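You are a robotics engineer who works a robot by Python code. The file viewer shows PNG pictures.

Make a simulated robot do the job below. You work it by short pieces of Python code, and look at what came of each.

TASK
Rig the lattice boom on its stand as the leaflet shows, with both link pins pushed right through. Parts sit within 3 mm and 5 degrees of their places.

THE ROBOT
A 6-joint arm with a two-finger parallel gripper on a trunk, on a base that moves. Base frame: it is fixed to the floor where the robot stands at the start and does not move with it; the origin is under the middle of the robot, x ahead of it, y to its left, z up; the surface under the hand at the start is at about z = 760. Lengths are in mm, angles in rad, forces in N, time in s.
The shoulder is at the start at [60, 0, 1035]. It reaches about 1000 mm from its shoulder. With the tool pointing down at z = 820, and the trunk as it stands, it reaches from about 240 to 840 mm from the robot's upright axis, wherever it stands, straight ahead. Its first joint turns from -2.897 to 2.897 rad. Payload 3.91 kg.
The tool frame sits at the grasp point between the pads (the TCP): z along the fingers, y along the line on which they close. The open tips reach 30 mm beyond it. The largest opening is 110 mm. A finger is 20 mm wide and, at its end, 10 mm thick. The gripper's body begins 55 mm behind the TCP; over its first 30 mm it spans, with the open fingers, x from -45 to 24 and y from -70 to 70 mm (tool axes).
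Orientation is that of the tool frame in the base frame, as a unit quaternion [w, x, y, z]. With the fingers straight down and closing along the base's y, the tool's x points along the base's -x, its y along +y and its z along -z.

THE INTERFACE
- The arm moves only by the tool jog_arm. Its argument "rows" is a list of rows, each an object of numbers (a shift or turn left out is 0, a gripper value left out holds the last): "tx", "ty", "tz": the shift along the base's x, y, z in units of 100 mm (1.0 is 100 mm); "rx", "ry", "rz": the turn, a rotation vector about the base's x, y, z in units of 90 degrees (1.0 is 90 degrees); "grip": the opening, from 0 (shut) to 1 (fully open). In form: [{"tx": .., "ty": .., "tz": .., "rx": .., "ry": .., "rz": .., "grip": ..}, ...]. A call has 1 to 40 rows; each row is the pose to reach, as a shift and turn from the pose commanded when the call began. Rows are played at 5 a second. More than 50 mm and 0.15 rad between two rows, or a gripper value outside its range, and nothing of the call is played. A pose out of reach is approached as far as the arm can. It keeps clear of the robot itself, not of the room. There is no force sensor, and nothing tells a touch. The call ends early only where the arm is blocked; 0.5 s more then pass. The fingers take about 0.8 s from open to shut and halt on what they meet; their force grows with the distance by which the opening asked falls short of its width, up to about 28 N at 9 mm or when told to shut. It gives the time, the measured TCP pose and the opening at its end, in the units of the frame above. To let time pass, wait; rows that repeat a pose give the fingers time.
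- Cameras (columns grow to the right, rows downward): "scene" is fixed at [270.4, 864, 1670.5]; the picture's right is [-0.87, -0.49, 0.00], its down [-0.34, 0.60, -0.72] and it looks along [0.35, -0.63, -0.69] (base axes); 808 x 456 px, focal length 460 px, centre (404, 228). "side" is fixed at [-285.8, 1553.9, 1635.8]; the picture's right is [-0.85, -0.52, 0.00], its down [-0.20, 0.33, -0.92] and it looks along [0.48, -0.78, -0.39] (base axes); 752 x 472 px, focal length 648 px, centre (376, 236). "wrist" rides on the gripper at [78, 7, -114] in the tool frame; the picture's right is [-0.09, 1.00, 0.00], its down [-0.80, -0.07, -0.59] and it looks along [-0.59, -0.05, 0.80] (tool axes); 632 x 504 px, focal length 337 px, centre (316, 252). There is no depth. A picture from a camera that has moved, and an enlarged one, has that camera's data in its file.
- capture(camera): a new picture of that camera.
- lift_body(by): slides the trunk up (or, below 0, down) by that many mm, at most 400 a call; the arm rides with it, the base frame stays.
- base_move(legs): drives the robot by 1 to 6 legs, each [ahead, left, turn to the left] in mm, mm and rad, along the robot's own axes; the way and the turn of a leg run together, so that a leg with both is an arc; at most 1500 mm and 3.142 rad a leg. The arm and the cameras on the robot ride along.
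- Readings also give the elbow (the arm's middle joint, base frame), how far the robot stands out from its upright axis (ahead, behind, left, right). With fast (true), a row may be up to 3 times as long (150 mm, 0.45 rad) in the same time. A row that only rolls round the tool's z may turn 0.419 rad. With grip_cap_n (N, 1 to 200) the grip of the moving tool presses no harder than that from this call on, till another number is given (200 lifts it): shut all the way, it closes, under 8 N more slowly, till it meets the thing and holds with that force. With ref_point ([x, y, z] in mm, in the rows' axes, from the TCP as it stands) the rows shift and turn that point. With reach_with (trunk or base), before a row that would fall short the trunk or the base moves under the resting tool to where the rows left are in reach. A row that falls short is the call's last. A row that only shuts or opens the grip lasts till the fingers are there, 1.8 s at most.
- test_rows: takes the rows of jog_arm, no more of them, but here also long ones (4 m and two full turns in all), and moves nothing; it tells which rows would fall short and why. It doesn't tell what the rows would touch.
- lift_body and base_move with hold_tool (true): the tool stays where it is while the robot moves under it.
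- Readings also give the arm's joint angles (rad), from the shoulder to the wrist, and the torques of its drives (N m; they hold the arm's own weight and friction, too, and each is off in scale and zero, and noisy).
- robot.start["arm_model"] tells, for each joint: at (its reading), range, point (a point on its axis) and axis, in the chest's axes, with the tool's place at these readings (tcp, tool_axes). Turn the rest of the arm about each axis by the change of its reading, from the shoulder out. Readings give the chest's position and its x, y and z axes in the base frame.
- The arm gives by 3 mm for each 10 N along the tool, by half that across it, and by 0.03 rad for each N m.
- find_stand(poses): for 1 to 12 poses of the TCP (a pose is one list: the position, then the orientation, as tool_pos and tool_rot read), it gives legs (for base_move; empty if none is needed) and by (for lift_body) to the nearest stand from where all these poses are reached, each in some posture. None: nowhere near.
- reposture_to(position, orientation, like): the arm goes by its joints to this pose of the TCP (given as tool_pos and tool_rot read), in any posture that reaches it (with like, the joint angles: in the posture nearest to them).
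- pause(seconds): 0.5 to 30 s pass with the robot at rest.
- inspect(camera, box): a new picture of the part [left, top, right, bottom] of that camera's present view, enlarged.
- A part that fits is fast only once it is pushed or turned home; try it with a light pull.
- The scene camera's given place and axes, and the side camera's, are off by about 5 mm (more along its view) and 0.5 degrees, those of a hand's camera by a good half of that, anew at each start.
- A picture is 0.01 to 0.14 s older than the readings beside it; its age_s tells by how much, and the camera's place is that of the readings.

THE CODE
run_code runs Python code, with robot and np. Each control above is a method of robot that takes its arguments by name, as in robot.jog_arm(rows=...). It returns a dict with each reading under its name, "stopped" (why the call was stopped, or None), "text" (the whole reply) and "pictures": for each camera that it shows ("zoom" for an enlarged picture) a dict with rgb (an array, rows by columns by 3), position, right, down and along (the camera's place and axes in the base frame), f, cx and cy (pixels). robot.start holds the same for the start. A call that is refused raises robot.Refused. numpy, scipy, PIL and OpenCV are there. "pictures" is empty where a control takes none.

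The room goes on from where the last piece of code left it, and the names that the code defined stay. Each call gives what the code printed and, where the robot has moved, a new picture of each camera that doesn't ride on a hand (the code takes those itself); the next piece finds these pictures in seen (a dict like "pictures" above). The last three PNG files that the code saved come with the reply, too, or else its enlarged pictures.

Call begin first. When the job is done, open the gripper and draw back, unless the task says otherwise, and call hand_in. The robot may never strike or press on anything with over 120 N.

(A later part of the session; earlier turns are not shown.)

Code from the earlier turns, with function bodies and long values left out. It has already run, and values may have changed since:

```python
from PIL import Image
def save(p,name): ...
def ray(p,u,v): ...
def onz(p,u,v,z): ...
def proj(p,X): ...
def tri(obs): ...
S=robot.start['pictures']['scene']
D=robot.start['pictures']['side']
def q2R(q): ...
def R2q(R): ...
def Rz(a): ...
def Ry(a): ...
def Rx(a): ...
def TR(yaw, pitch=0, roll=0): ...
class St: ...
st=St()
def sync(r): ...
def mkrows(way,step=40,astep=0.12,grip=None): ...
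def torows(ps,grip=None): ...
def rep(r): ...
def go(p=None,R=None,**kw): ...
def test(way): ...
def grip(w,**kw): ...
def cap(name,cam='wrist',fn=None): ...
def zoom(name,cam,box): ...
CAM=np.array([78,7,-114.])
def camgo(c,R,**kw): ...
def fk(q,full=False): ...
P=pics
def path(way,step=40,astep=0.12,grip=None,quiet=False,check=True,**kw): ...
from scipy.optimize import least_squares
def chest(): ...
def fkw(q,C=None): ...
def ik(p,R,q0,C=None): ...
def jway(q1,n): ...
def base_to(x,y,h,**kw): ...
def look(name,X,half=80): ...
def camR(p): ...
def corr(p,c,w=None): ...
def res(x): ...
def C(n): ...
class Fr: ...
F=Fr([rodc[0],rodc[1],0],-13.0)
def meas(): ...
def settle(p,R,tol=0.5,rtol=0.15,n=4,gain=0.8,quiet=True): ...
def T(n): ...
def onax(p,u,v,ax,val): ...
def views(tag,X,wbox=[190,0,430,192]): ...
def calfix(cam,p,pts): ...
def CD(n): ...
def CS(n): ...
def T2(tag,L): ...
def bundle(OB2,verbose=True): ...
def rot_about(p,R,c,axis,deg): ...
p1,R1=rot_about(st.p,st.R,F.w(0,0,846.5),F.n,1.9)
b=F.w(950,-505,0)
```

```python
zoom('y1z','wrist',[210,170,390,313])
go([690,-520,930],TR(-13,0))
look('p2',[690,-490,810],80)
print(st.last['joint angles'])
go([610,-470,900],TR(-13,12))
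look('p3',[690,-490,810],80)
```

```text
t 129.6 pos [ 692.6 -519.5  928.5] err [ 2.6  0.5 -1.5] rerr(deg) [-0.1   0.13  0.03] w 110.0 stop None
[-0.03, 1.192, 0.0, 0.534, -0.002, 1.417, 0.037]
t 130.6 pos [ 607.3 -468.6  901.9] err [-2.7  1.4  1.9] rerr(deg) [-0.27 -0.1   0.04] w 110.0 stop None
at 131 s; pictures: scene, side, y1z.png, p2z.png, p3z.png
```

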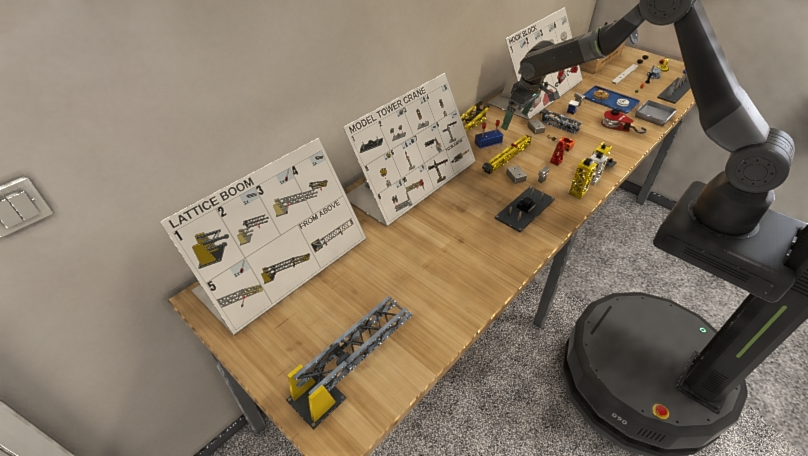

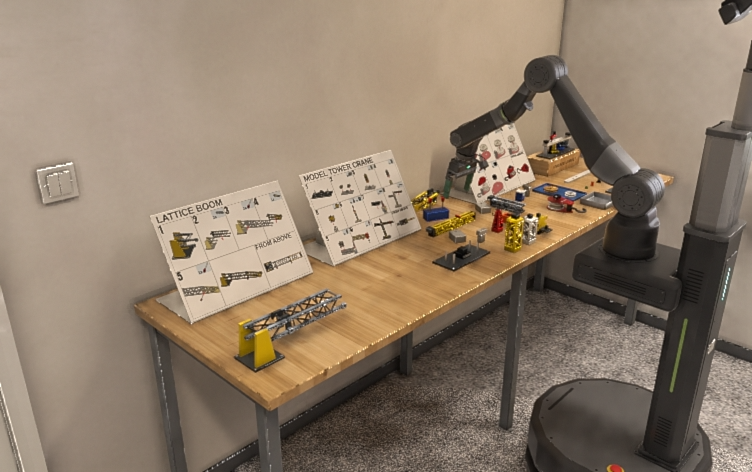

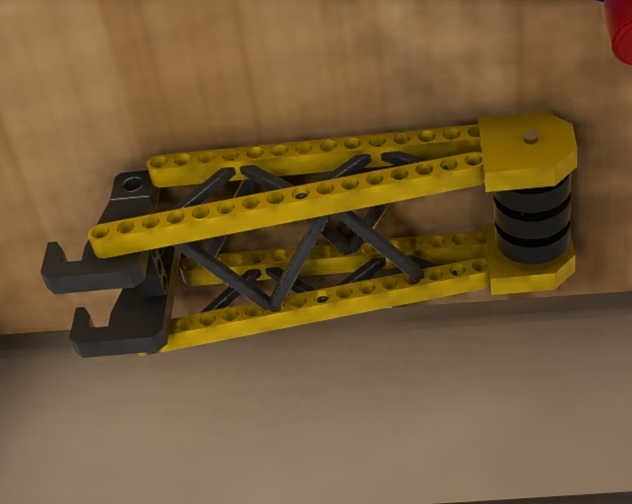

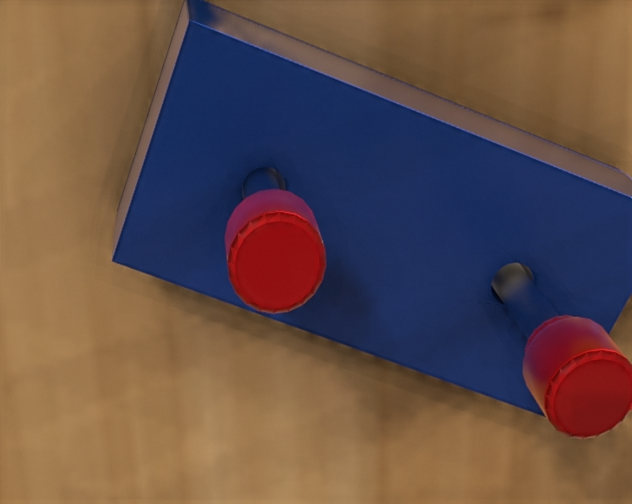

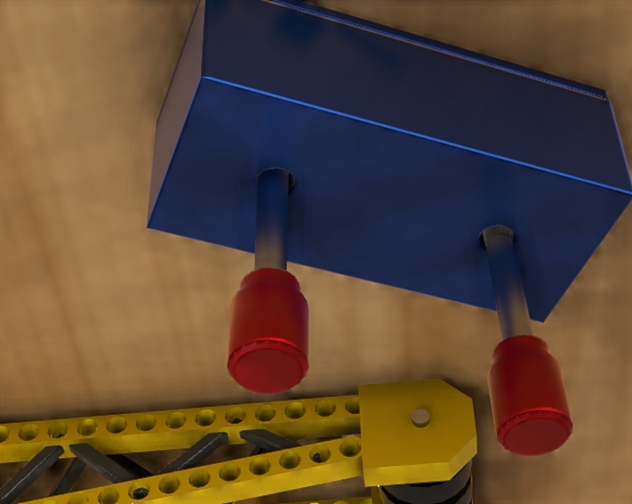

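```python
t1=tri([(C('p1z'),280,333),(C('p2z'),277,264),(C('p3z'),268,367)]);print('top1',t1)
t2=tri([(C('p1z'),544,427),(C('p2z'),590,396),(C('p3z'),535,434)]);print('top2',t2)
h1=tri([(C('p1z'),274,205),(C('p2z'),264,188),(C('p3z'),277,182)]);print('hole1',h1)
h2=tri([(C('p1z'),496,279),(C('p2z'),513,283),(C('p3z'),497,238)]);print('hole2',h2)
print('corner',tri([(C('p1z'),208,71),(C('p2z'),191,21),(C('p3z'),203,76)]),tri([(C('p1z'),141,263),(C('p2z'),113,260),(C('p3z'),148,227)]))
z=t1[0][2]
print('head dia',np.linalg.norm(onz(C('p2z'),228,262,z-1.5)-onz(C('p2z'),326,262,z-1.5)))
print('shaft dia',np.linalg.norm(onz(C('p3z'),255,240,z-35)-onz(C('p3z'),287,240,z-35)))
print('axle',tri([(C('y1z'),531,136),(C('p3z'),420,416)]))
```

```text
top1 (array([ 678.58, -496.57,  842.18]), [array([2. , 4.2]), array([ 2.3, -2.3]), array([-3.9, -2.4])])
top2 (array([ 711.89, -456.59,  842.56]), [array([0.9, 3.9]), array([ 2.8, -2.3]), array([-3.1, -2.3])])
hole1 (array([ 680.24, -495.41,  793.5 ]), [array([2. , 3.5]), array([ 2.8, -1.4]), array([-4.4, -2.2])])
hole2 (array([ 709.57, -457.28,  793.42]), [array([0.9, 3.2]), array([ 1.7, -1.7]), array([-2.4, -1.8])])
corner (array([ 652.07, -499.92,  793.03]), [array([1.8, 4.7]), array([ 2.6, -2. ]), array([-4.3, -2.8])]) (array([ 683.77, -524.14,  792.96]), [array([1.4, 3.2]), array([ 3. , -1.2]), array([-4. , -1.9])])
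head dia 14.067850943389479
shaft dia 6.097867662877107
axle (array([ 786.28, -491.13,  774.06]), [array([0.9, 0.2]), array([-1. , -0.2])])
at 131 s; pictures: none, as the robot has not moved
```

```python
RP=TR(-55,0)
pin1=np.array([679.0,-496.3,0])
go([650,-485,930],TR(-30,0),grip=34/110)
go(pin1+[0,0,885],RP,step=12)
p=cap('q1')
zoom('q1z','wrist',[230,110,410,253])
```

```text
t 131.9 pos [ 649.8 -484.   930.2] err [-0.2  1.   0.2] rerr(deg) [-0.08  0.14 -0.27] w 33.6 stop None
t 133.3 pos [ 679.8 -493.5  884.8] err [ 0.8  2.8 -0.2] rerr(deg) [-0.1   0.05 -0.03] w 33.6 stop None
at 133 s; pictures: scene, side, q1.png, q1z.png
```

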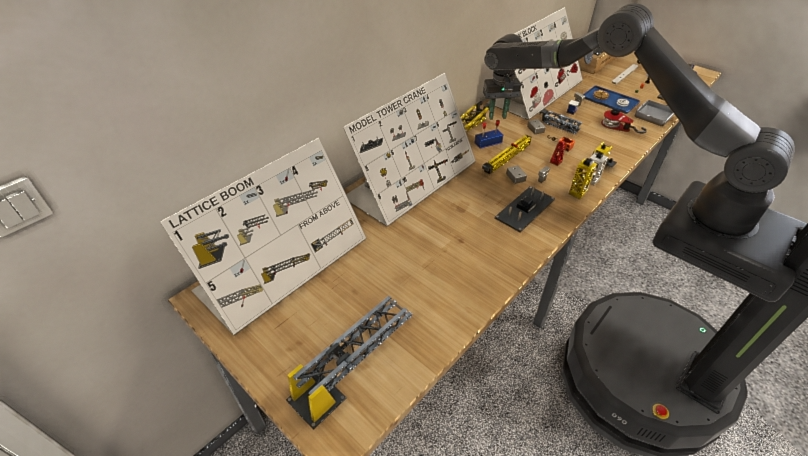

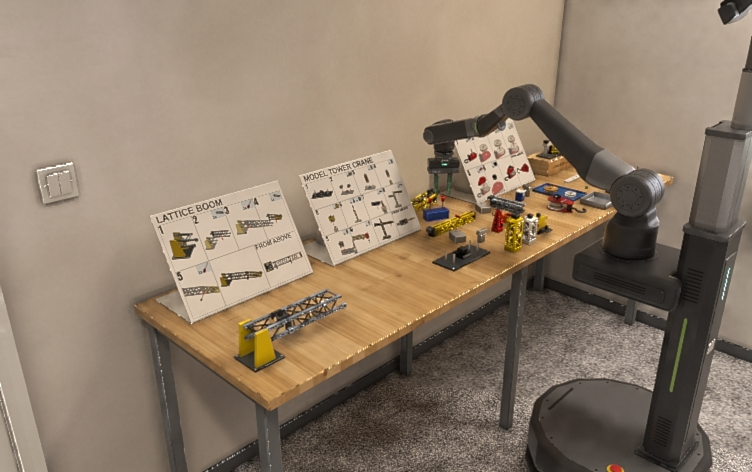

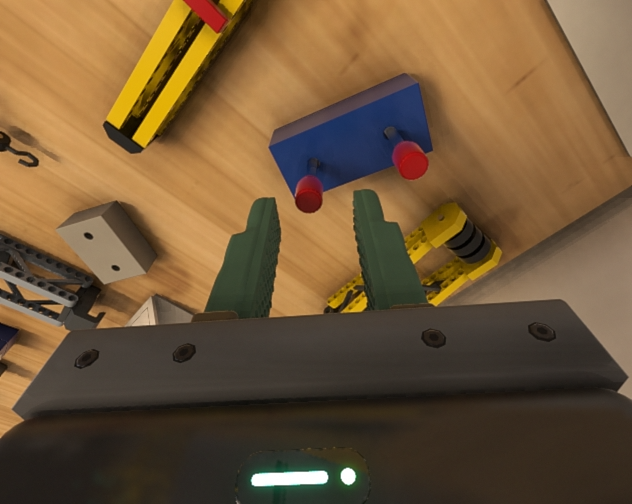

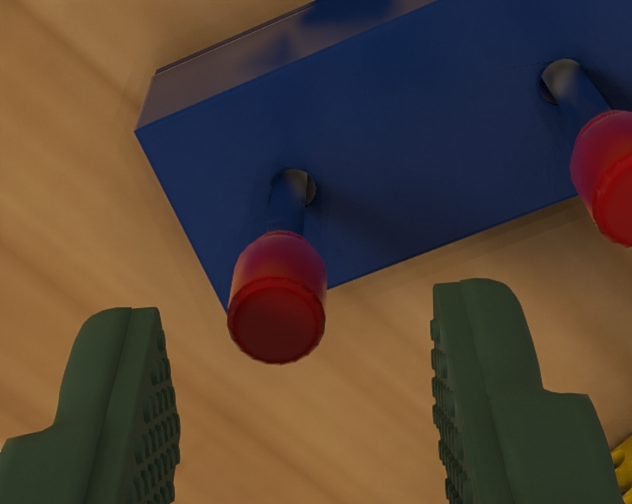

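```python
t=T('q1z')
top=onax(t,277,322,2,885-842.2);hole=onax(t,294,189,2,885-793.4);print(top,hole)
print(onax(t,228,322,2,44.3)-onax(t,326,320,2,44.3))
print('tips',onax(t,158,308,2,29),onax(t,434,285,2,29))
d=st.R@np.array([(top[0]*2+hole[0])/3,hole[1]*0.7+top[1]*0.3,0]);print(d)
go(st.p+d+[0,0,-20],step=6)
zoom('q2z','wrist',[230,130,410,273])
```

```text
[-1.74 -3.6  42.8 ] [-1.63 -1.06 91.6 ]
[  0.98 -14.08   0.  ]
tips [  8.92 -17.75  29.  ] [ 8.89 17.67 29.  ]
[-0.51 -2.44 -0.  ]
t 134.5 pos [ 679.  -497.3  865. ] err [0.51 1.44 0.  ] rerr(deg) [-0.05 -0.1  -0.03] w 33.6 stop None
at 135 s; pictures: scene, side, q2z.png
```

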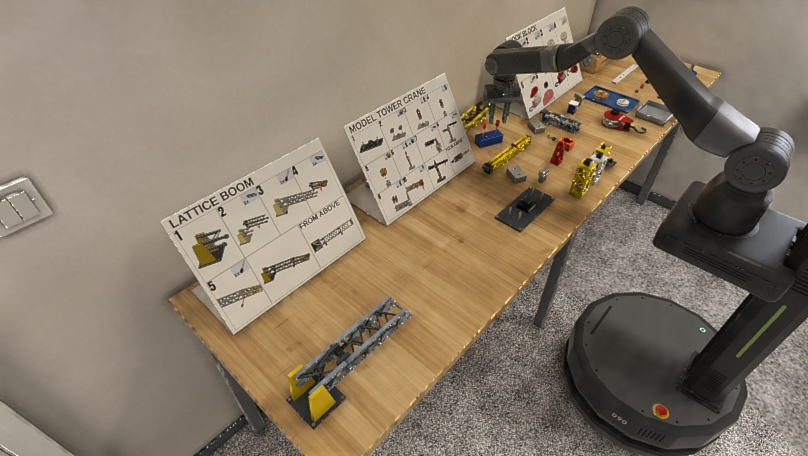

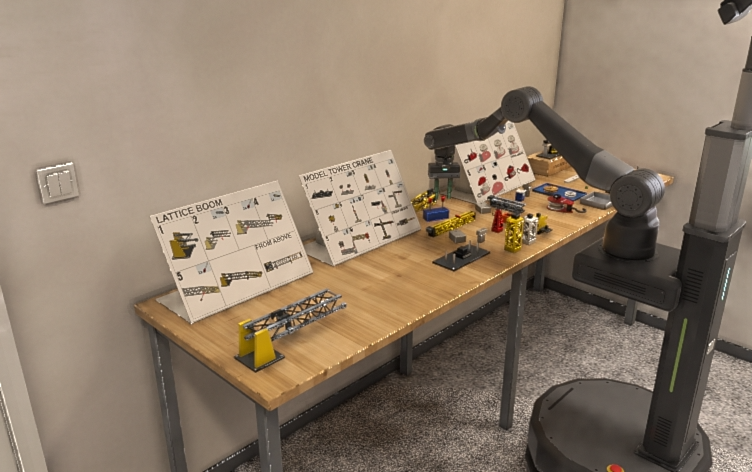

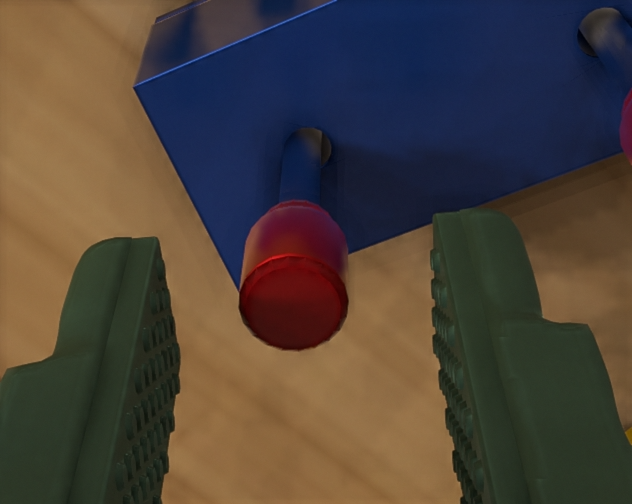

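```python
t=T('q2z')
top=onax(t,294,304,2,865-842.2);hole=onax(t,311,148,2,865-793.4);print(top,hole)
for r_ in (4.5,5,5.5): print('front edge',r_,onax(t,296,200,0,top[0]+r_))
print('neck width',onax(t,270,207,2,44)-onax(t,321,205,2,44))
go(st.p+[0,0,-12]+st.R@np.array([top[0],hole[1]*0.7+top[1]*0.3,0])*0.7,step=4)
zoom('q3z','wrist',[230,130,410,273])
```

```text
[ 1.15 -0.94 22.8 ] [ 1.18  1.91 71.6 ]
front edge 4.5 [ 5.65 -0.2  43.55]
front edge 5 [ 6.15 -0.15 42.5 ]
front edge 5.5 [ 6.65 -0.11 41.44]
neck width [ 0.35 -7.15  0.  ]
t 135.6 pos [ 680.  -497.3  852.3] err [ 1.37  0.36 -0.7 ] rerr(deg) [-0.11 -0.2  -0.03] w 33.6 stop None
at 136 s; pictures: scene, side, q3z.png
```

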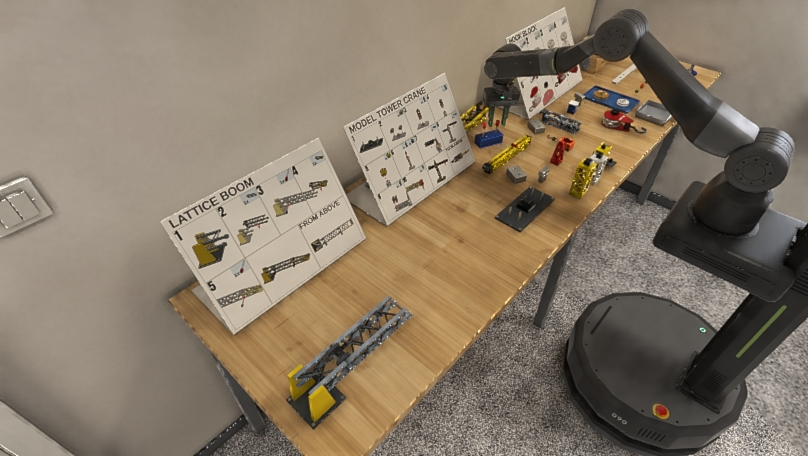

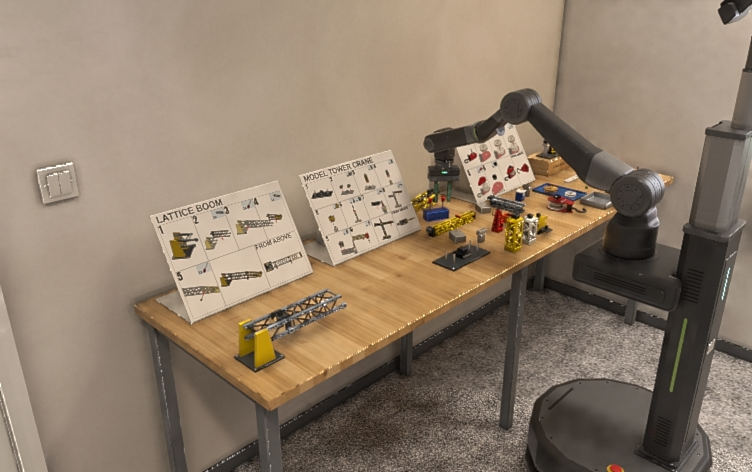

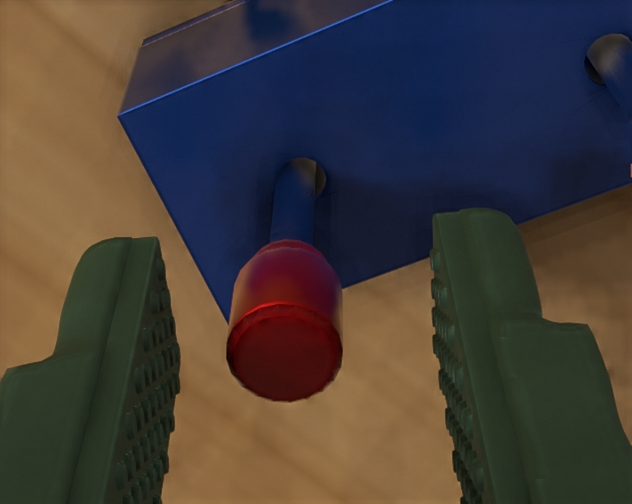

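```python
go(st.p+[0,0,1.5],step=2)
grip(20);grip(0)
zoom('q4z','wrist',[230,130,410,273])
go(st.p+[0,0,15],step=3)
go(st.p+[0,0,45],step=6)
zoom('q5z','wrist',[230,90,410,273])
cap('q5')
```

```text
t 136.0 pos [ 678.2 -496.6  853.9] err [-0.43  1.06 -0.6 ] rerr(deg) [-0.11 -0.2  -0.03] w 33.6 stop None
t 137.0 pos [ 677.8 -496.3  854. ] err [-0.83  1.36 -0.5 ] rerr(deg) [-0.11 -0.2  -0.03] w 19.6 stop None
t 138.0 pos [ 677.9 -497.   854.1] err [-0.73  0.66 -0.4 ] rerr(deg) [-0.1   0.05 -0.03] w 12.4 stop None
t 139.5 pos [ 679.1 -496.8  869.4] err [ 0.47  0.86 -0.1 ] rerr(deg) [-0.05 -0.1  -0.18] w 12.4 stop None
t 141.6 pos [ 679.  -496.6  915.5] err [0.37 1.06 1.  ] rerr(deg) [-0.15 -0.05  0.08] w 12.4 stop None
at 142 s; pictures: scene, side, q4z.png, q5z.png, q5.png
```

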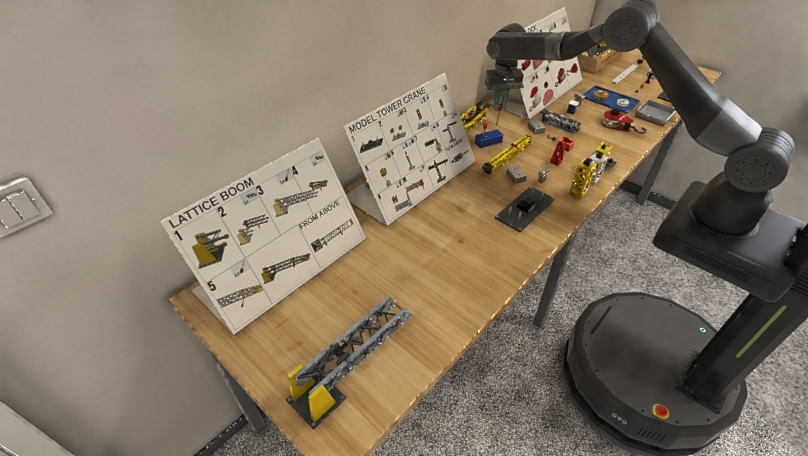

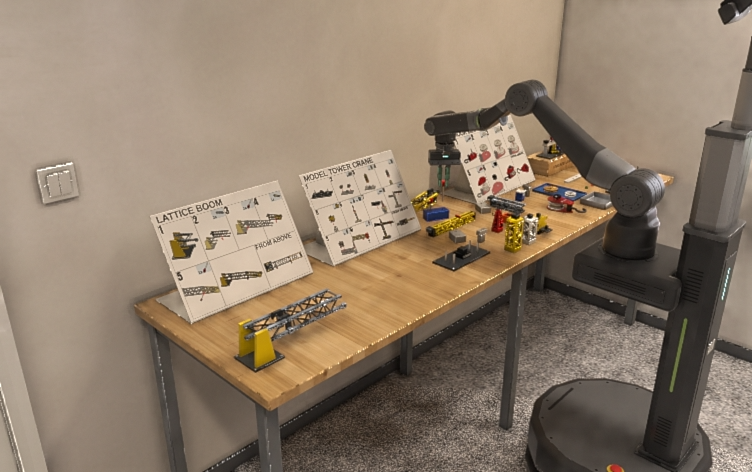

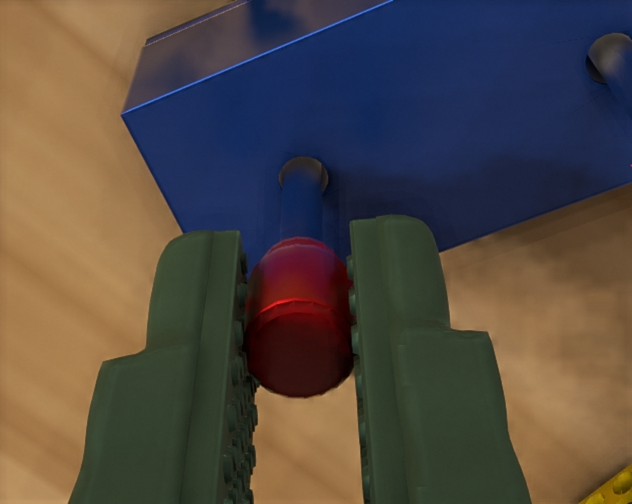

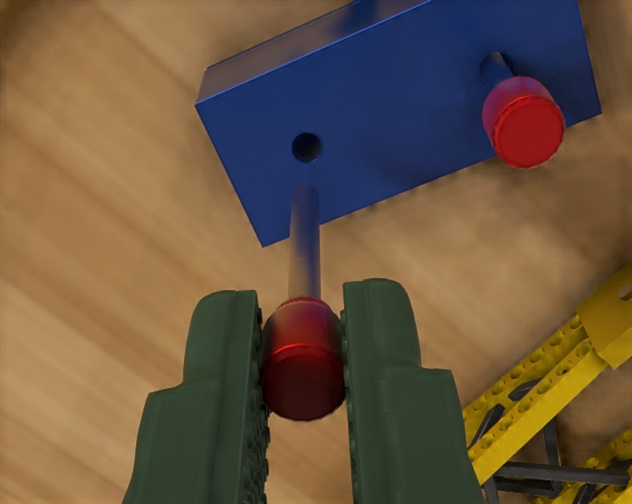

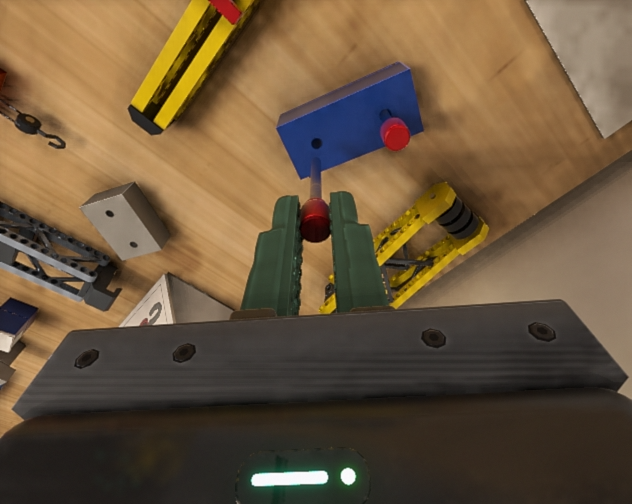

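```python
RI=np.array([[0,0,1],F.a,F.n]).T
print(np.linalg.det(RI))
def Cof(a,n,h=-13,z=1035):
    b=F.w(a,n,z);return b,Rz(h)
for (ba,bn) in [(350,-520),(450,-520),(350,-600),(450,-600),(300,-680),(550,-520)]:
  for nn in (-135,-60):
    Cc=Cof(ba,bn)
    q,e=ik(F.w(16,nn,814),RI,[-0.9,0.7,0,2.0,2.0,1.0,-0.8],Cc)
    print(ba,bn,nn,q,round(e,4))
for uv in [(752,472),(752,400),(600,472)]: print(F.loc(onz(D,*uv,0)))
for uv in [(808,456),(808,330),(700,456)]: print(F.loc(onz(S,*uv,0)))
```

```text
0.9999999999999998
350 -520 -135 [-1.15  1.37  0.    1.96  4.3   1.65  0.17] 0.0
350 -520 -60 [-0.94  1.36  0.    1.86  4.09  1.62  0.07] 0.0
450 -520 -135 [-1.26  1.36  0.    1.7   4.4   1.55 -0.07] 0.0
450 -520 -60 [-1.08  1.37  0.    1.62  4.23  1.5  -0.13] 0.0
350 -600 -135 [-0.93  1.36  0.    1.85  4.07  1.61  0.06] 0.0
350 -600 -60 [-0.77  1.36  0.    1.71  3.92  1.52 -0.05] 0.0
450 -600 -135 [-1.07  1.37  0.    1.61  4.22  1.49 -0.14] 0.0
450 -600 -60 [-0.93  1.39  0.    1.48  4.09  1.41 -0.21] 0.0
300 -680 -135 [-0.66  1.36  0.    1.8   3.8   1.58  0.01] 0.0
300 -680 -60 [-0.55  1.36  0.    1.62  3.7   1.44 -0.08] 0.0
550 -520 -135 [-1.32  1.42  0.    1.4   4.48  1.49 -0.32] 0.0
550 -520 -60 [-1.18  1.44  0.    1.31  4.35  1.42 -0.37] 0.0
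[1359.22 -823.2     0.  ]
[1797.08 -693.23    0.  ]
[ 987.34 -446.66    0.  ]
[ 1119.41 -1058.33     0.  ]
[1714.89 -953.22    0.  ]
[ 867.9 -782.4    0. ]
at 142 s; pictures: none, as the robot has not moved
```

```python
go([620,-470,1020],TR(-30,0),step=30)
go(F.w(950,-60,1080),TR(-13,0),step=30)
b=F.w(380,-560,0)
r=base_to(b[0],b[1],-0.227)
print(F.loc(st.p))
q1,e=ik(F.w(60,-160,980),RI,[-0.9,1.0,0,1.8,-2.19,1.6,0.07]);print(q1,e)
w=jway(q1,30)
for p,R in w[::3]: print(F.loc(p),R[:,2]@F.M,F.loc(p+R@CAM))
print(robot.test_rows(rows=torows(mkrows(w)[:40]))['text'],len(mkrows(w)))
```

```text
t 143.0 pos [ 618.8 -469.9 1020.7] err [-1.2  0.1  0.7] rerr(deg) [-0.25 -0.05 -0.13] w 12.4 stop None
t 145.6 pos [ 356.8 -405.  1080.9] err [-1.68 -1.01  0.9 ] rerr(deg) [-0.14 -0.21 -0.1 ] w 12.4 stop None
t: 148.9
tool_pos: [419.3, 156.6, 1083.8]
tool_rot: [0.002, 0.109, 0.994, 0.0]
gripper_width: 12.4
joint angles: [-0.159, 0.239, 0.0, 1.698, 0.0, 1.199, 0.168]
joint torques: [0.53, -11.6, -1.26, -8.19, -0.59, 0.01, -0.04]
elbow: [104.0, 241.3, 1466.3]
trunk travel left (down, up): [-450.0, 90.0]
robot x, y, heading: [-8.1, 251.8, -0.212]
stands out: [483.0, 280.0, 280.0, 280.0]
chest position: [-6.3, 252.9, 1036.0]
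chest axes: [[0.9783, -0.207, -0.0005], [0.207, 0.9783, 0.0002], [0.0005, -0.0003, 1.0]]
[ 390.1  -126.85 1083.8 ]
[-1.07  0.92  0.    2.12 -2.05  1.52 -0.09] 3.96354166916894e-11
[ 392.19 -128.99 1075.68] [ 0.07 -0.03 -1.  ] [ 382.69 -204.02 1191.47]
[ 396.73 -131.12 1057.91] [ 0.29 -0.08 -0.95] [ 376.34 -197.93 1177.28]
[ 395.83 -126.39 1048.44] [ 0.51 -0.07 -0.86] [ 363.82 -189.09 1167.49]
[ 385.97 -115.71 1044.75] [ 0.68  0.01 -0.73] [ 343.36 -178.96 1160.12]
[ 364.43 -101.66 1043.92] [ 0.8   0.15 -0.58] [ 314.07 -170.02 1153.09]
[ 329.9   -88.16 1043.03] [ 0.84  0.34 -0.42] [ 276.31 -165.35 1144.5 ]
[ 282.84  -79.88 1039.46] [ 0.8   0.54 -0.27] [ 231.75 -168.13 1132.89]
[ 225.68  -81.53 1031.17] [ 0.66  0.73 -0.15] [ 183.39 -181.05 1117.39]
[ 162.64  -97.07 1016.97] [ 0.45  0.89 -0.06] [ 135.15 -205.86 1097.82]
[  99.3  -129.09  996.63] [ 0.19  0.98 -0.01] [  91.45 -242.95 1074.75]
every row is in reach 30
at 149 s; pictures: scene, side
```

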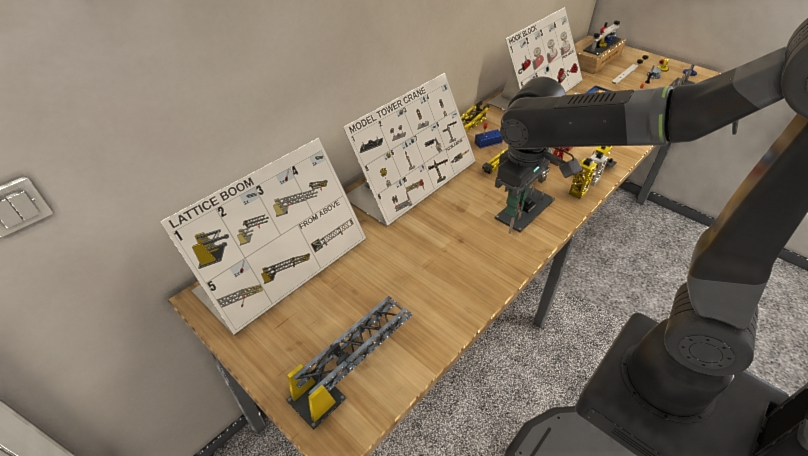

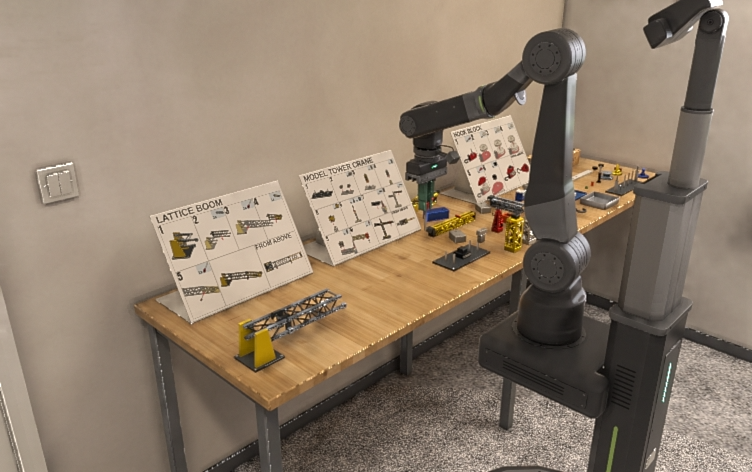

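```python
path(w)
print(st.last['joint angles'])
go(F.w(16,-160,860),RI,step=20)
print(st.last['joint angles'])
cap('i1')
X=F.w(16,-80,840)
c=proj(D,X);zoom('i1d','side',[c[0]-90,c[1]-56,c[0]+90,c[1]+56])
c=proj(S,X);zoom('i1s','scene',[c[0]-100,c[1]-56,c[0]+100,c[1]+56])
```

```text
t 155.8 pos [460.4 487.6 976.1] err [-0.85  1.9  -3.9 ] rerr(deg) [-0.05  0.25  0.09] w 12.4 stop None
[-1.068, 0.918, 0.0, 2.114, -2.053, 1.515, -0.098]
t 157.6 pos [470.9 531.2 858.8] err [-0.25  2.63 -1.2 ] rerr(deg) [-0.05  0.25 -0.07] w 12.4 stop None
[-1.131, 1.241, 0.0, 1.901, -1.991, 1.567, 0.002]
at 158 s; pictures: scene, side, i1.png, i1d.png, i1s.png
```

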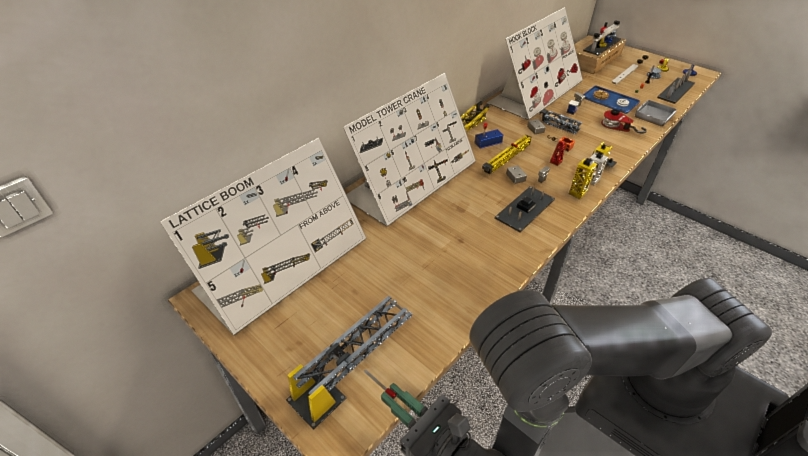

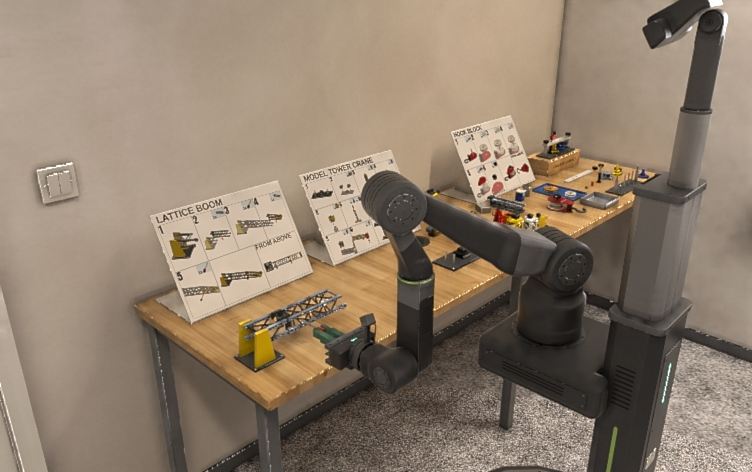

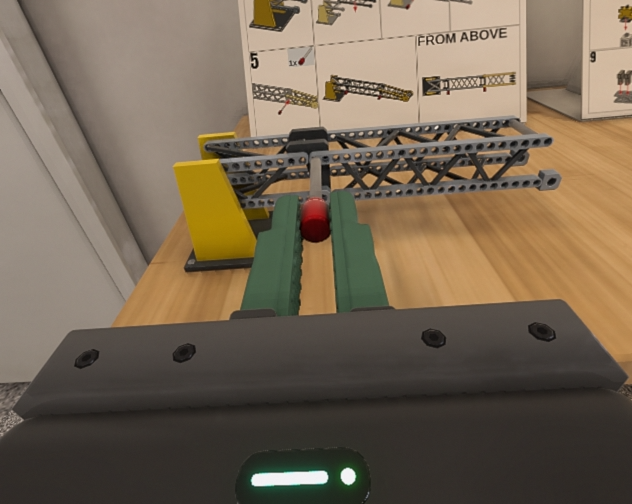

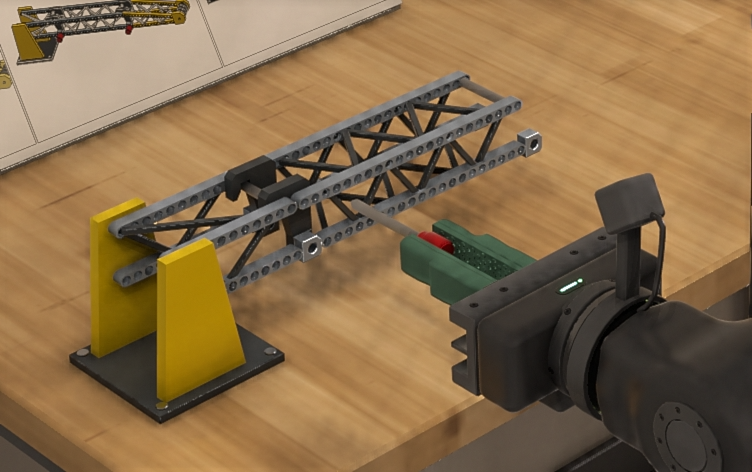

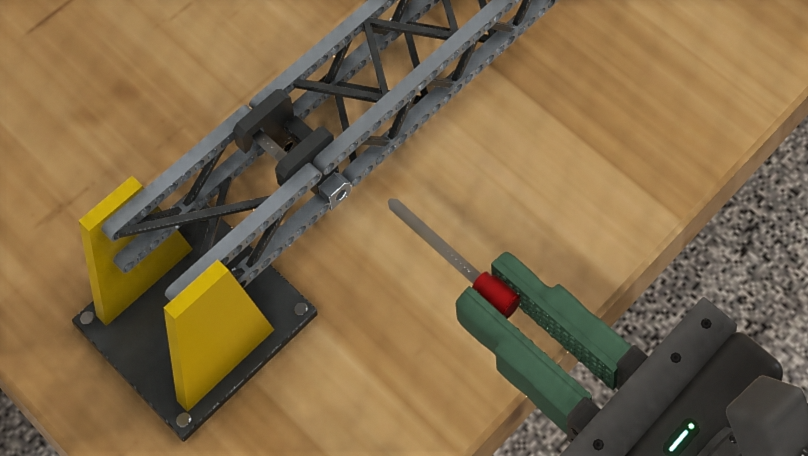

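```python
go(F.w(17.5,-150,816),RI,step=10)
go(F.w(17.5,-137,816),RI,step=4)
WB=[263,105,368,189]
views('i2',F.w(16,-55,818),WB)
```

```text
t 158.9 pos [479.6 525.5 814. ] err [-0.96  0.64 -2.  ] rerr(deg) [-0.13  0.26  0.01] w 12.4 stop None
t 160.0 pos [494.1 523.5 812.6] err [ 0.88  1.57 -3.4 ] rerr(deg) [-0.12  0.42 -0.15] w 12.4 stop None
at 160 s; pictures: scene, side, i2d.png, i2s.png, i2w.png
```

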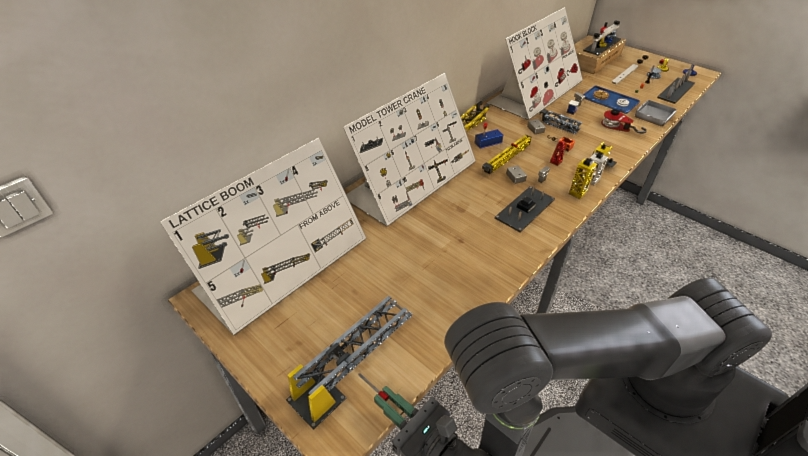

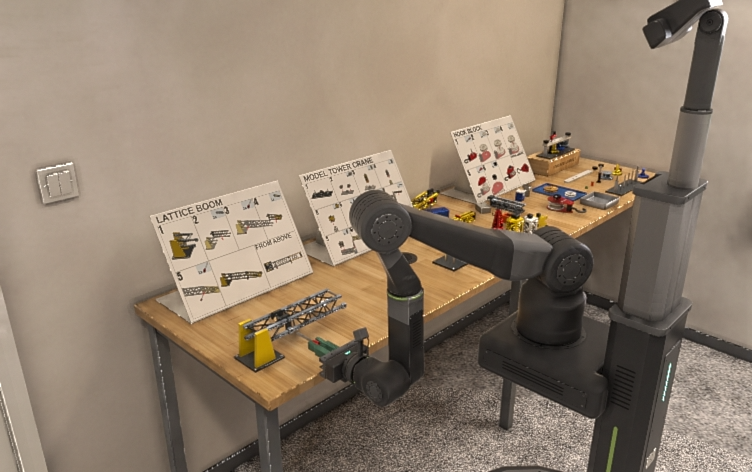

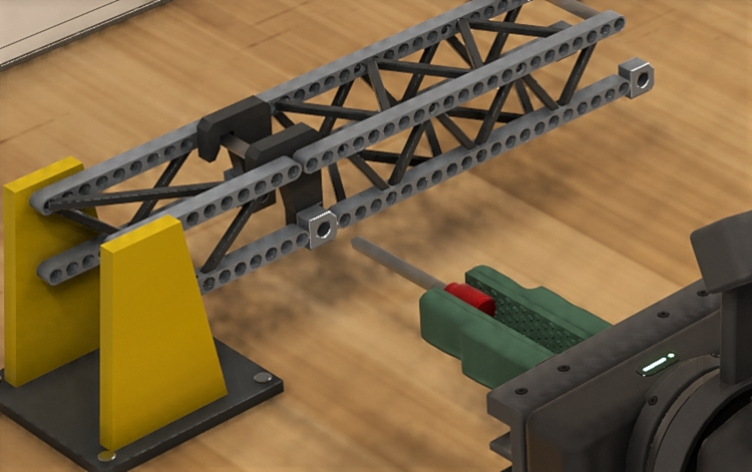

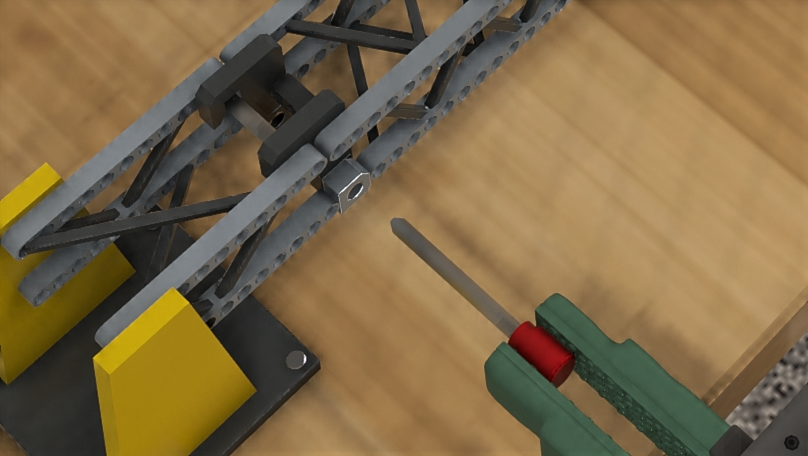

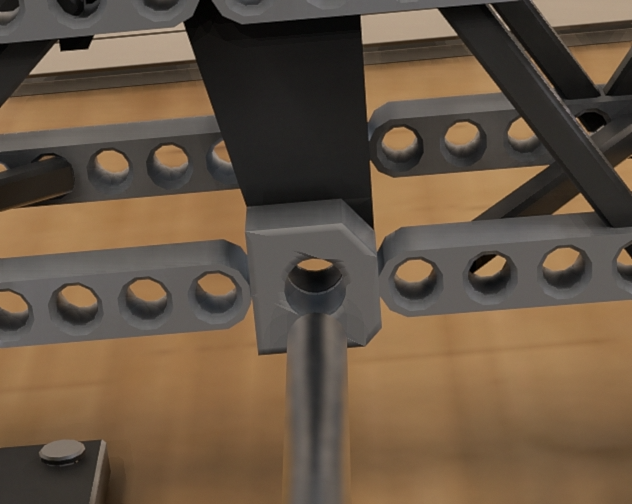

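```python
import cv2
def crop(n,x0,y0,w,h,k=4,fn=None):
    im=np.asarray(P[n]['rgb'])[y0:y0+h,x0:x0+w]
    im=cv2.resize(im,None,fx=k,fy=k,interpolation=cv2.INTER_CUBIC)
    Image.fromarray(im).save(fn or ('c_'+n+'.png'))
    return lambda u,v:(x0+u/k,y0+v/k)
fd=crop('i2d',290,190,220,140);fs=crop('i2s',320,150,270,240)
```

```text
at 160 s; pictures: c_i2d.png, c_i2s.png
```

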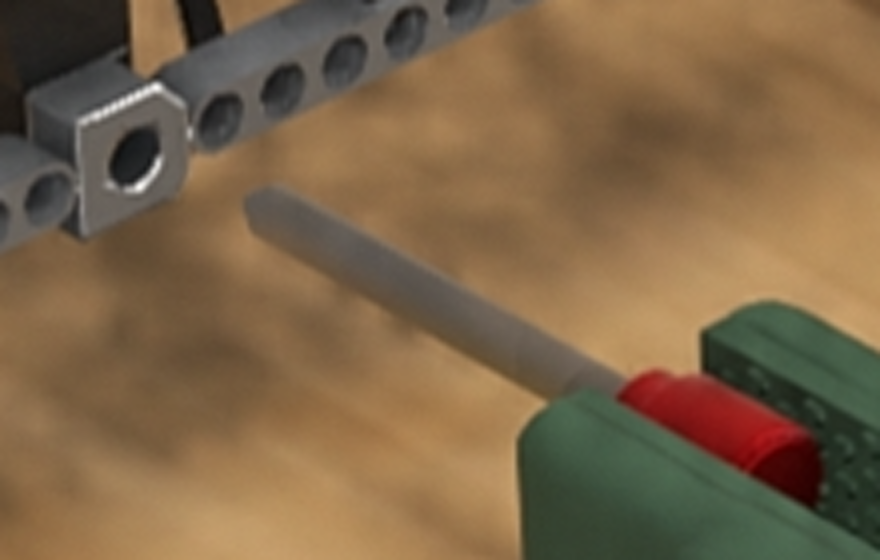

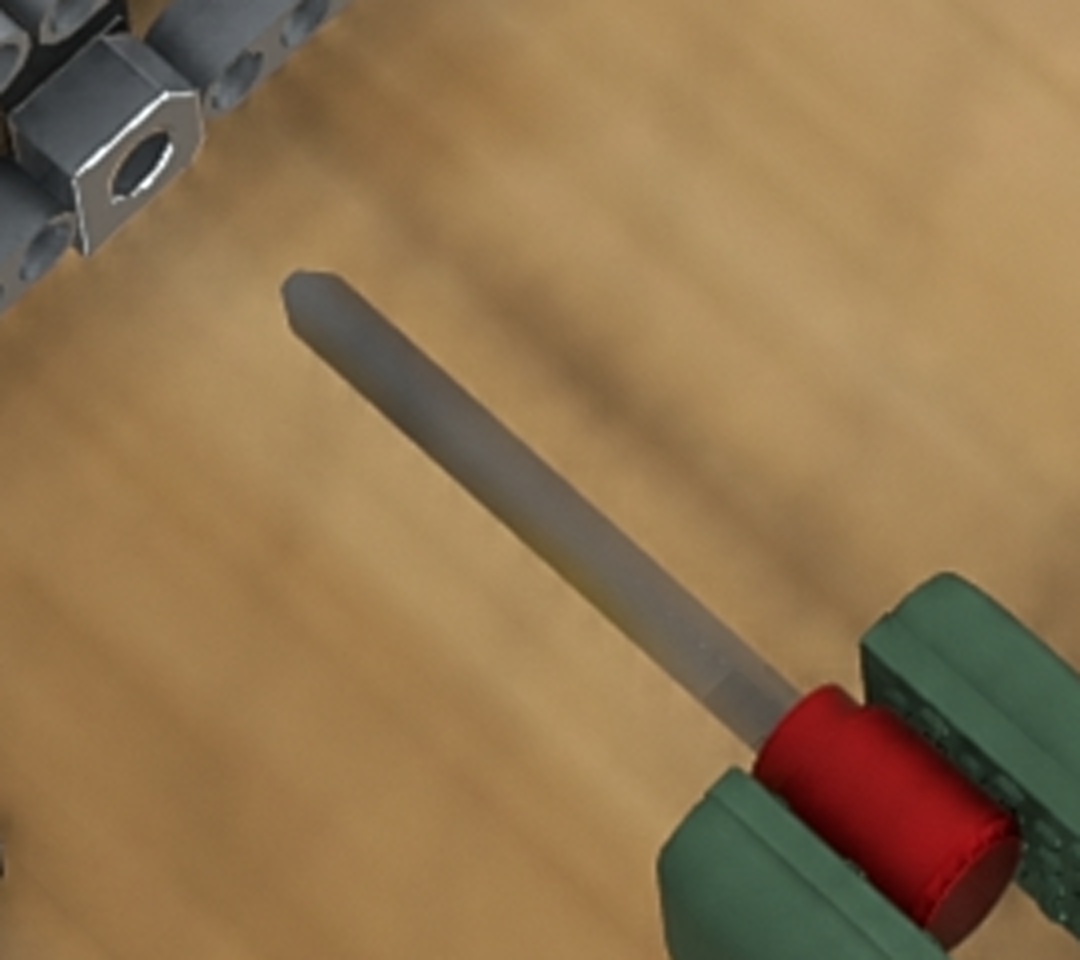

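```python
def pinfit(H,cams,n1,n2):
    # cams: list of (cam, hole uv, [axis uvs], weight); returns offsets (a,z) at n1 and n2 from the hole axis
    Hw=F.w(*H)
    def f(x):
        A=F.w(H[0]+x[0],n1,H[2]+x[1]);B=F.w(H[0]+x[2],n2,H[2]+x[3]);r=[]
        for p,h,uvs,wt in cams:
            off=np.array(h)-proj(p,Hw);a=proj(p,A)+off;b=proj(p,B)+off;d=(b-a)/np.linalg.norm(b-a);nn=np.array([-d[1],d[0]])
            r+=[wt*((np.array(uv)-a)@nn) for uv in uvs]
        return r
    s=least_squares(f,np.zeros(4));print('offset at',n1,s.x[:2],'at',n2,s.x[2:],'res',s.fun);return s.x
H1=(16,-28,814.3)
cams=[(CD('i2d'),fd(134,157),[fd(272,212),fd(590,388)],1),(CS('i2s'),fs(142,167),[fs(318,305),fs(780,722)],1),(C('i2w'),(316,284),[(317,330),(316,500)],0.5)]
x=pinfit(H1,cams,-45,-105)
x=pinfit(H1,cams[:2],-45,-105)
print(F.loc(tri([(CD('i2d'),*fd(134,157)),(CS('i2s'),*fs(142,167))])[0]),F.loc(tri([(CD('i2d'),*fd(255,202)),(CS('i2s'),*fs(294,283))])[0]))
print(F.on(CS('i2s'),*fs(790,730),2,812.5), F.on(C('i2w'),316,284,1,-28))
print('hole dia',F.on(C('i2w'),285,286,1,-28)-F.on(C('i2w'),347,282,1,-28))
```

```text
offset at -45 [0.27 2.64] at -105 [-0.09  3.58] res [ 0.31  0.42 -0.58 -0.61  0.11  0.28]
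offset at -45 [0.63 2.13] at -105 [0.3  2.96] res [0. 0. 0. 0.]
[ 15.69 -28.23 814.25] [ 16.42 -46.56 816.32]
[  17.53 -103.69  812.5 ] [ 16.27 -28.   812.63]
hole dia [-6.78  0.    0.16]
at 160 s; pictures: none, as the robot has not moved
```

```python
t=T('i2w');print('hole in tool',onax(t,316,284,2,109),'shoulder top',onax(t,317,313,2,87))
# pitch up 0.8 deg about the tip
tipw=st.p+st.R@np.array([0,0,90.5])
p1,R1=rot_about(st.p,st.R,tipw,F.a,0.8)
print((R1[:,2]@F.M))
go(p1+np.array([0,0,-2.3])-0.3*F.a+13*F.n,R1,step=2.5)
views('i3',F.w(16,-55,818),WB)
fd=crop('i3d',290,190,220,140);fs=crop('i3s',320,150,270,240);save(P['i3w'],'c_w.png')
```

```text
hole in tool [ -0.98   0.21 109.  ] shoulder top [ 4.03  0.62 87.  ]
[-0.    1.    0.01]
t 161.6 pos [507.4 520.6 812.3] err [ 1.43  1.3  -0.14] rerr(deg) [ 0.04  0.22 -0.07] w 12.4 stop None
at 162 s; pictures: scene, side, c_i3d.png, c_i3s.png, c_w.png
```

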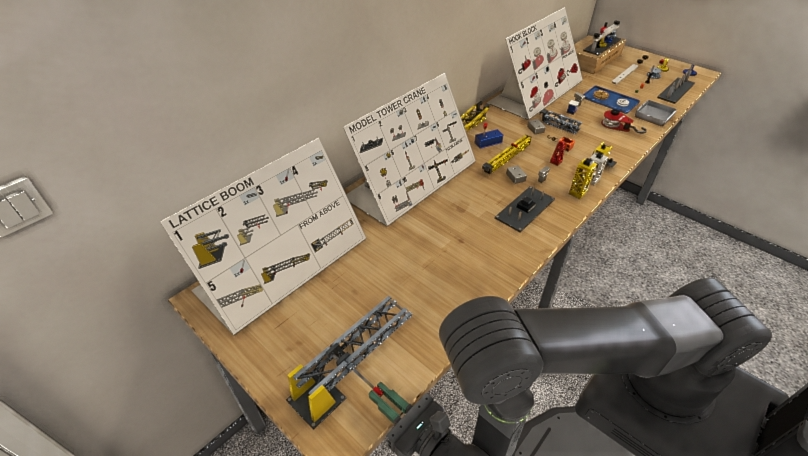

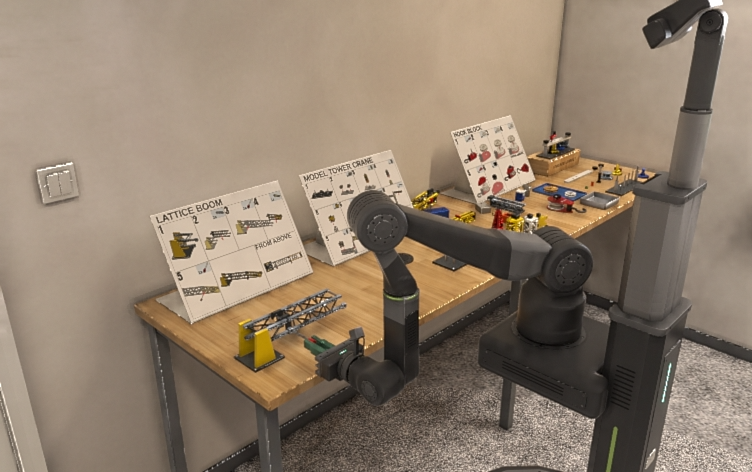

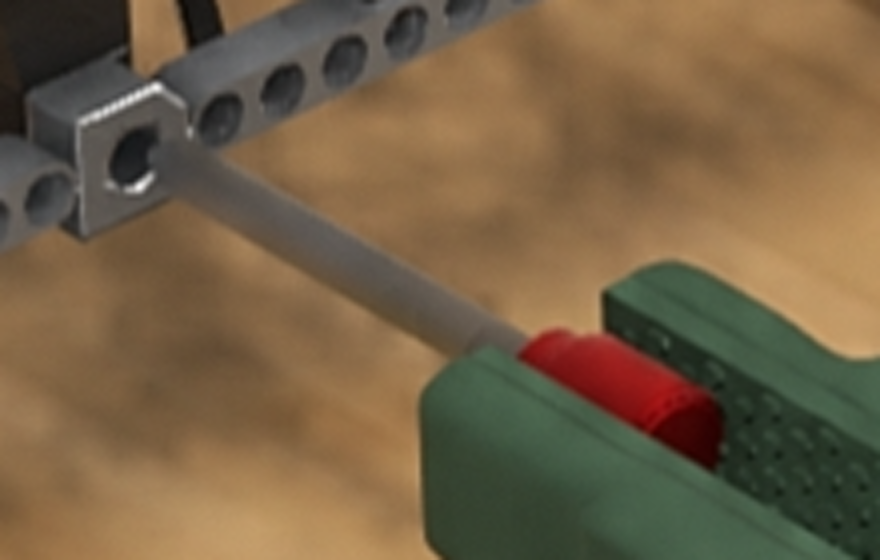

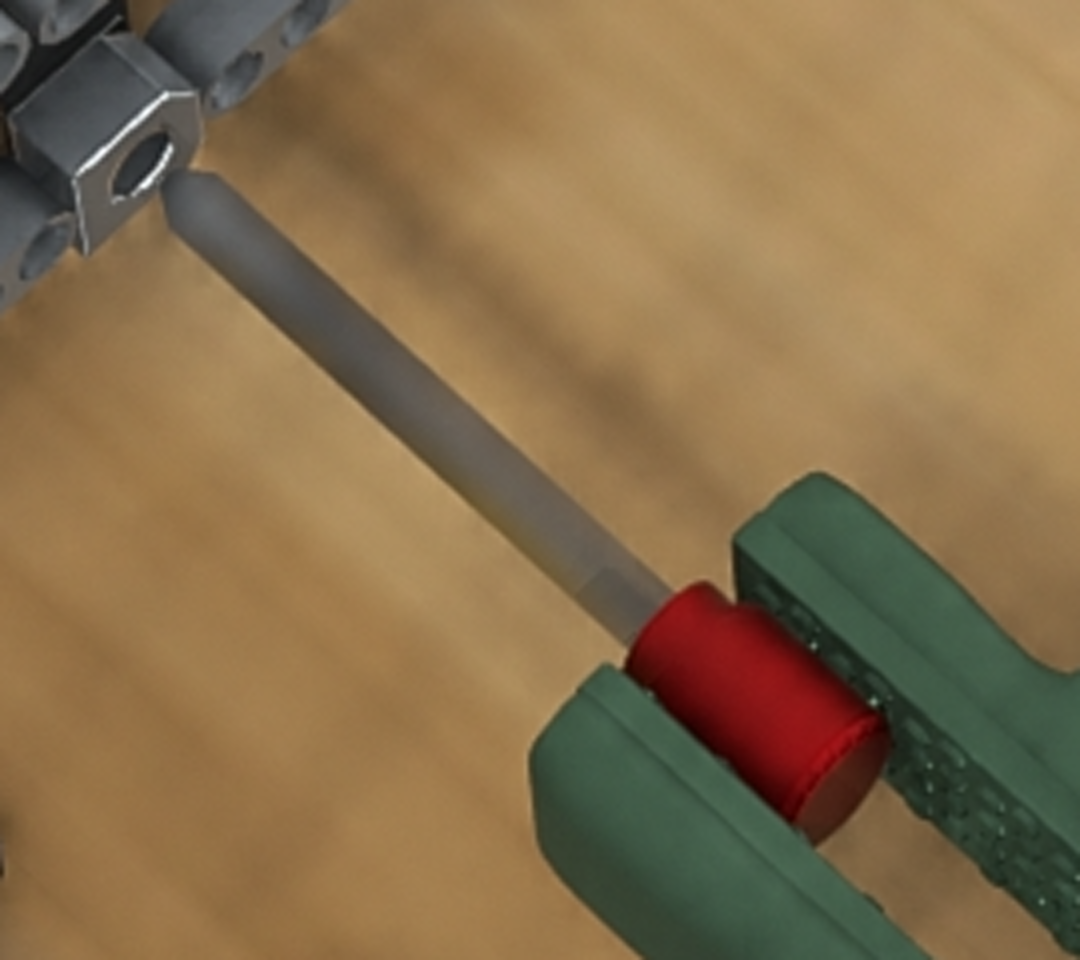

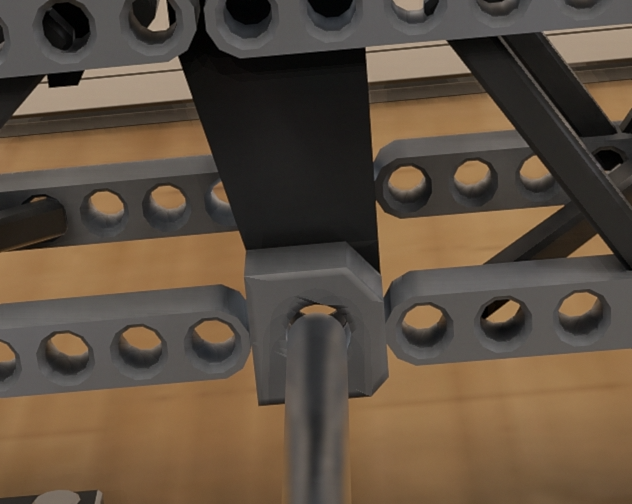

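```python
cams=[(CD('i3d'),fd(134,157),[fd(177,165),fd(490,343)],1),(CS('i3s'),fs(142,167),[fs(198,205),fs(648,618)],1),(C('i3w'),(318,331),[(317,330),(316.5,500)],0.5)]
x=pinfit(H1,cams,-33,-90)
x=pinfit(H1,cams[:2],-33,-90)
t=T('i3w');print('hole in tool',onax(t,318,331,2,95.5))
```

```text
offset at -33 [0.06 2.03] at -90 [-0.41  2.26] res [ 0.18  0.05 -0.3  -0.08  0.09  0.04]
offset at -33 [0.26 1.73] at -90 [-0.37  2.19] res [ 0.  0. -0.  0.]
hole in tool [-1.1   0.33 95.5 ]
at 162 s; pictures: none, as the robot has not moved
```

```python
go(st.p+np.array([0,0,-1.9])+2*F.n,step=1)
views('i4',F.w(16,-55,818),WB)
fd=crop('i4d',290,190,220,140);fs=crop('i4s',320,150,270,240);save(P['i4w'],'c_w.png')
```

```text
t 162.4 pos [509.  519.9 810.7] err [1.08 1.05 0.16] rerr(deg) [ 0.02  0.06 -0.07] w 12.4 stop None
at 162 s; pictures: scene, side, c_i4d.png, c_i4s.png, c_w.png
```

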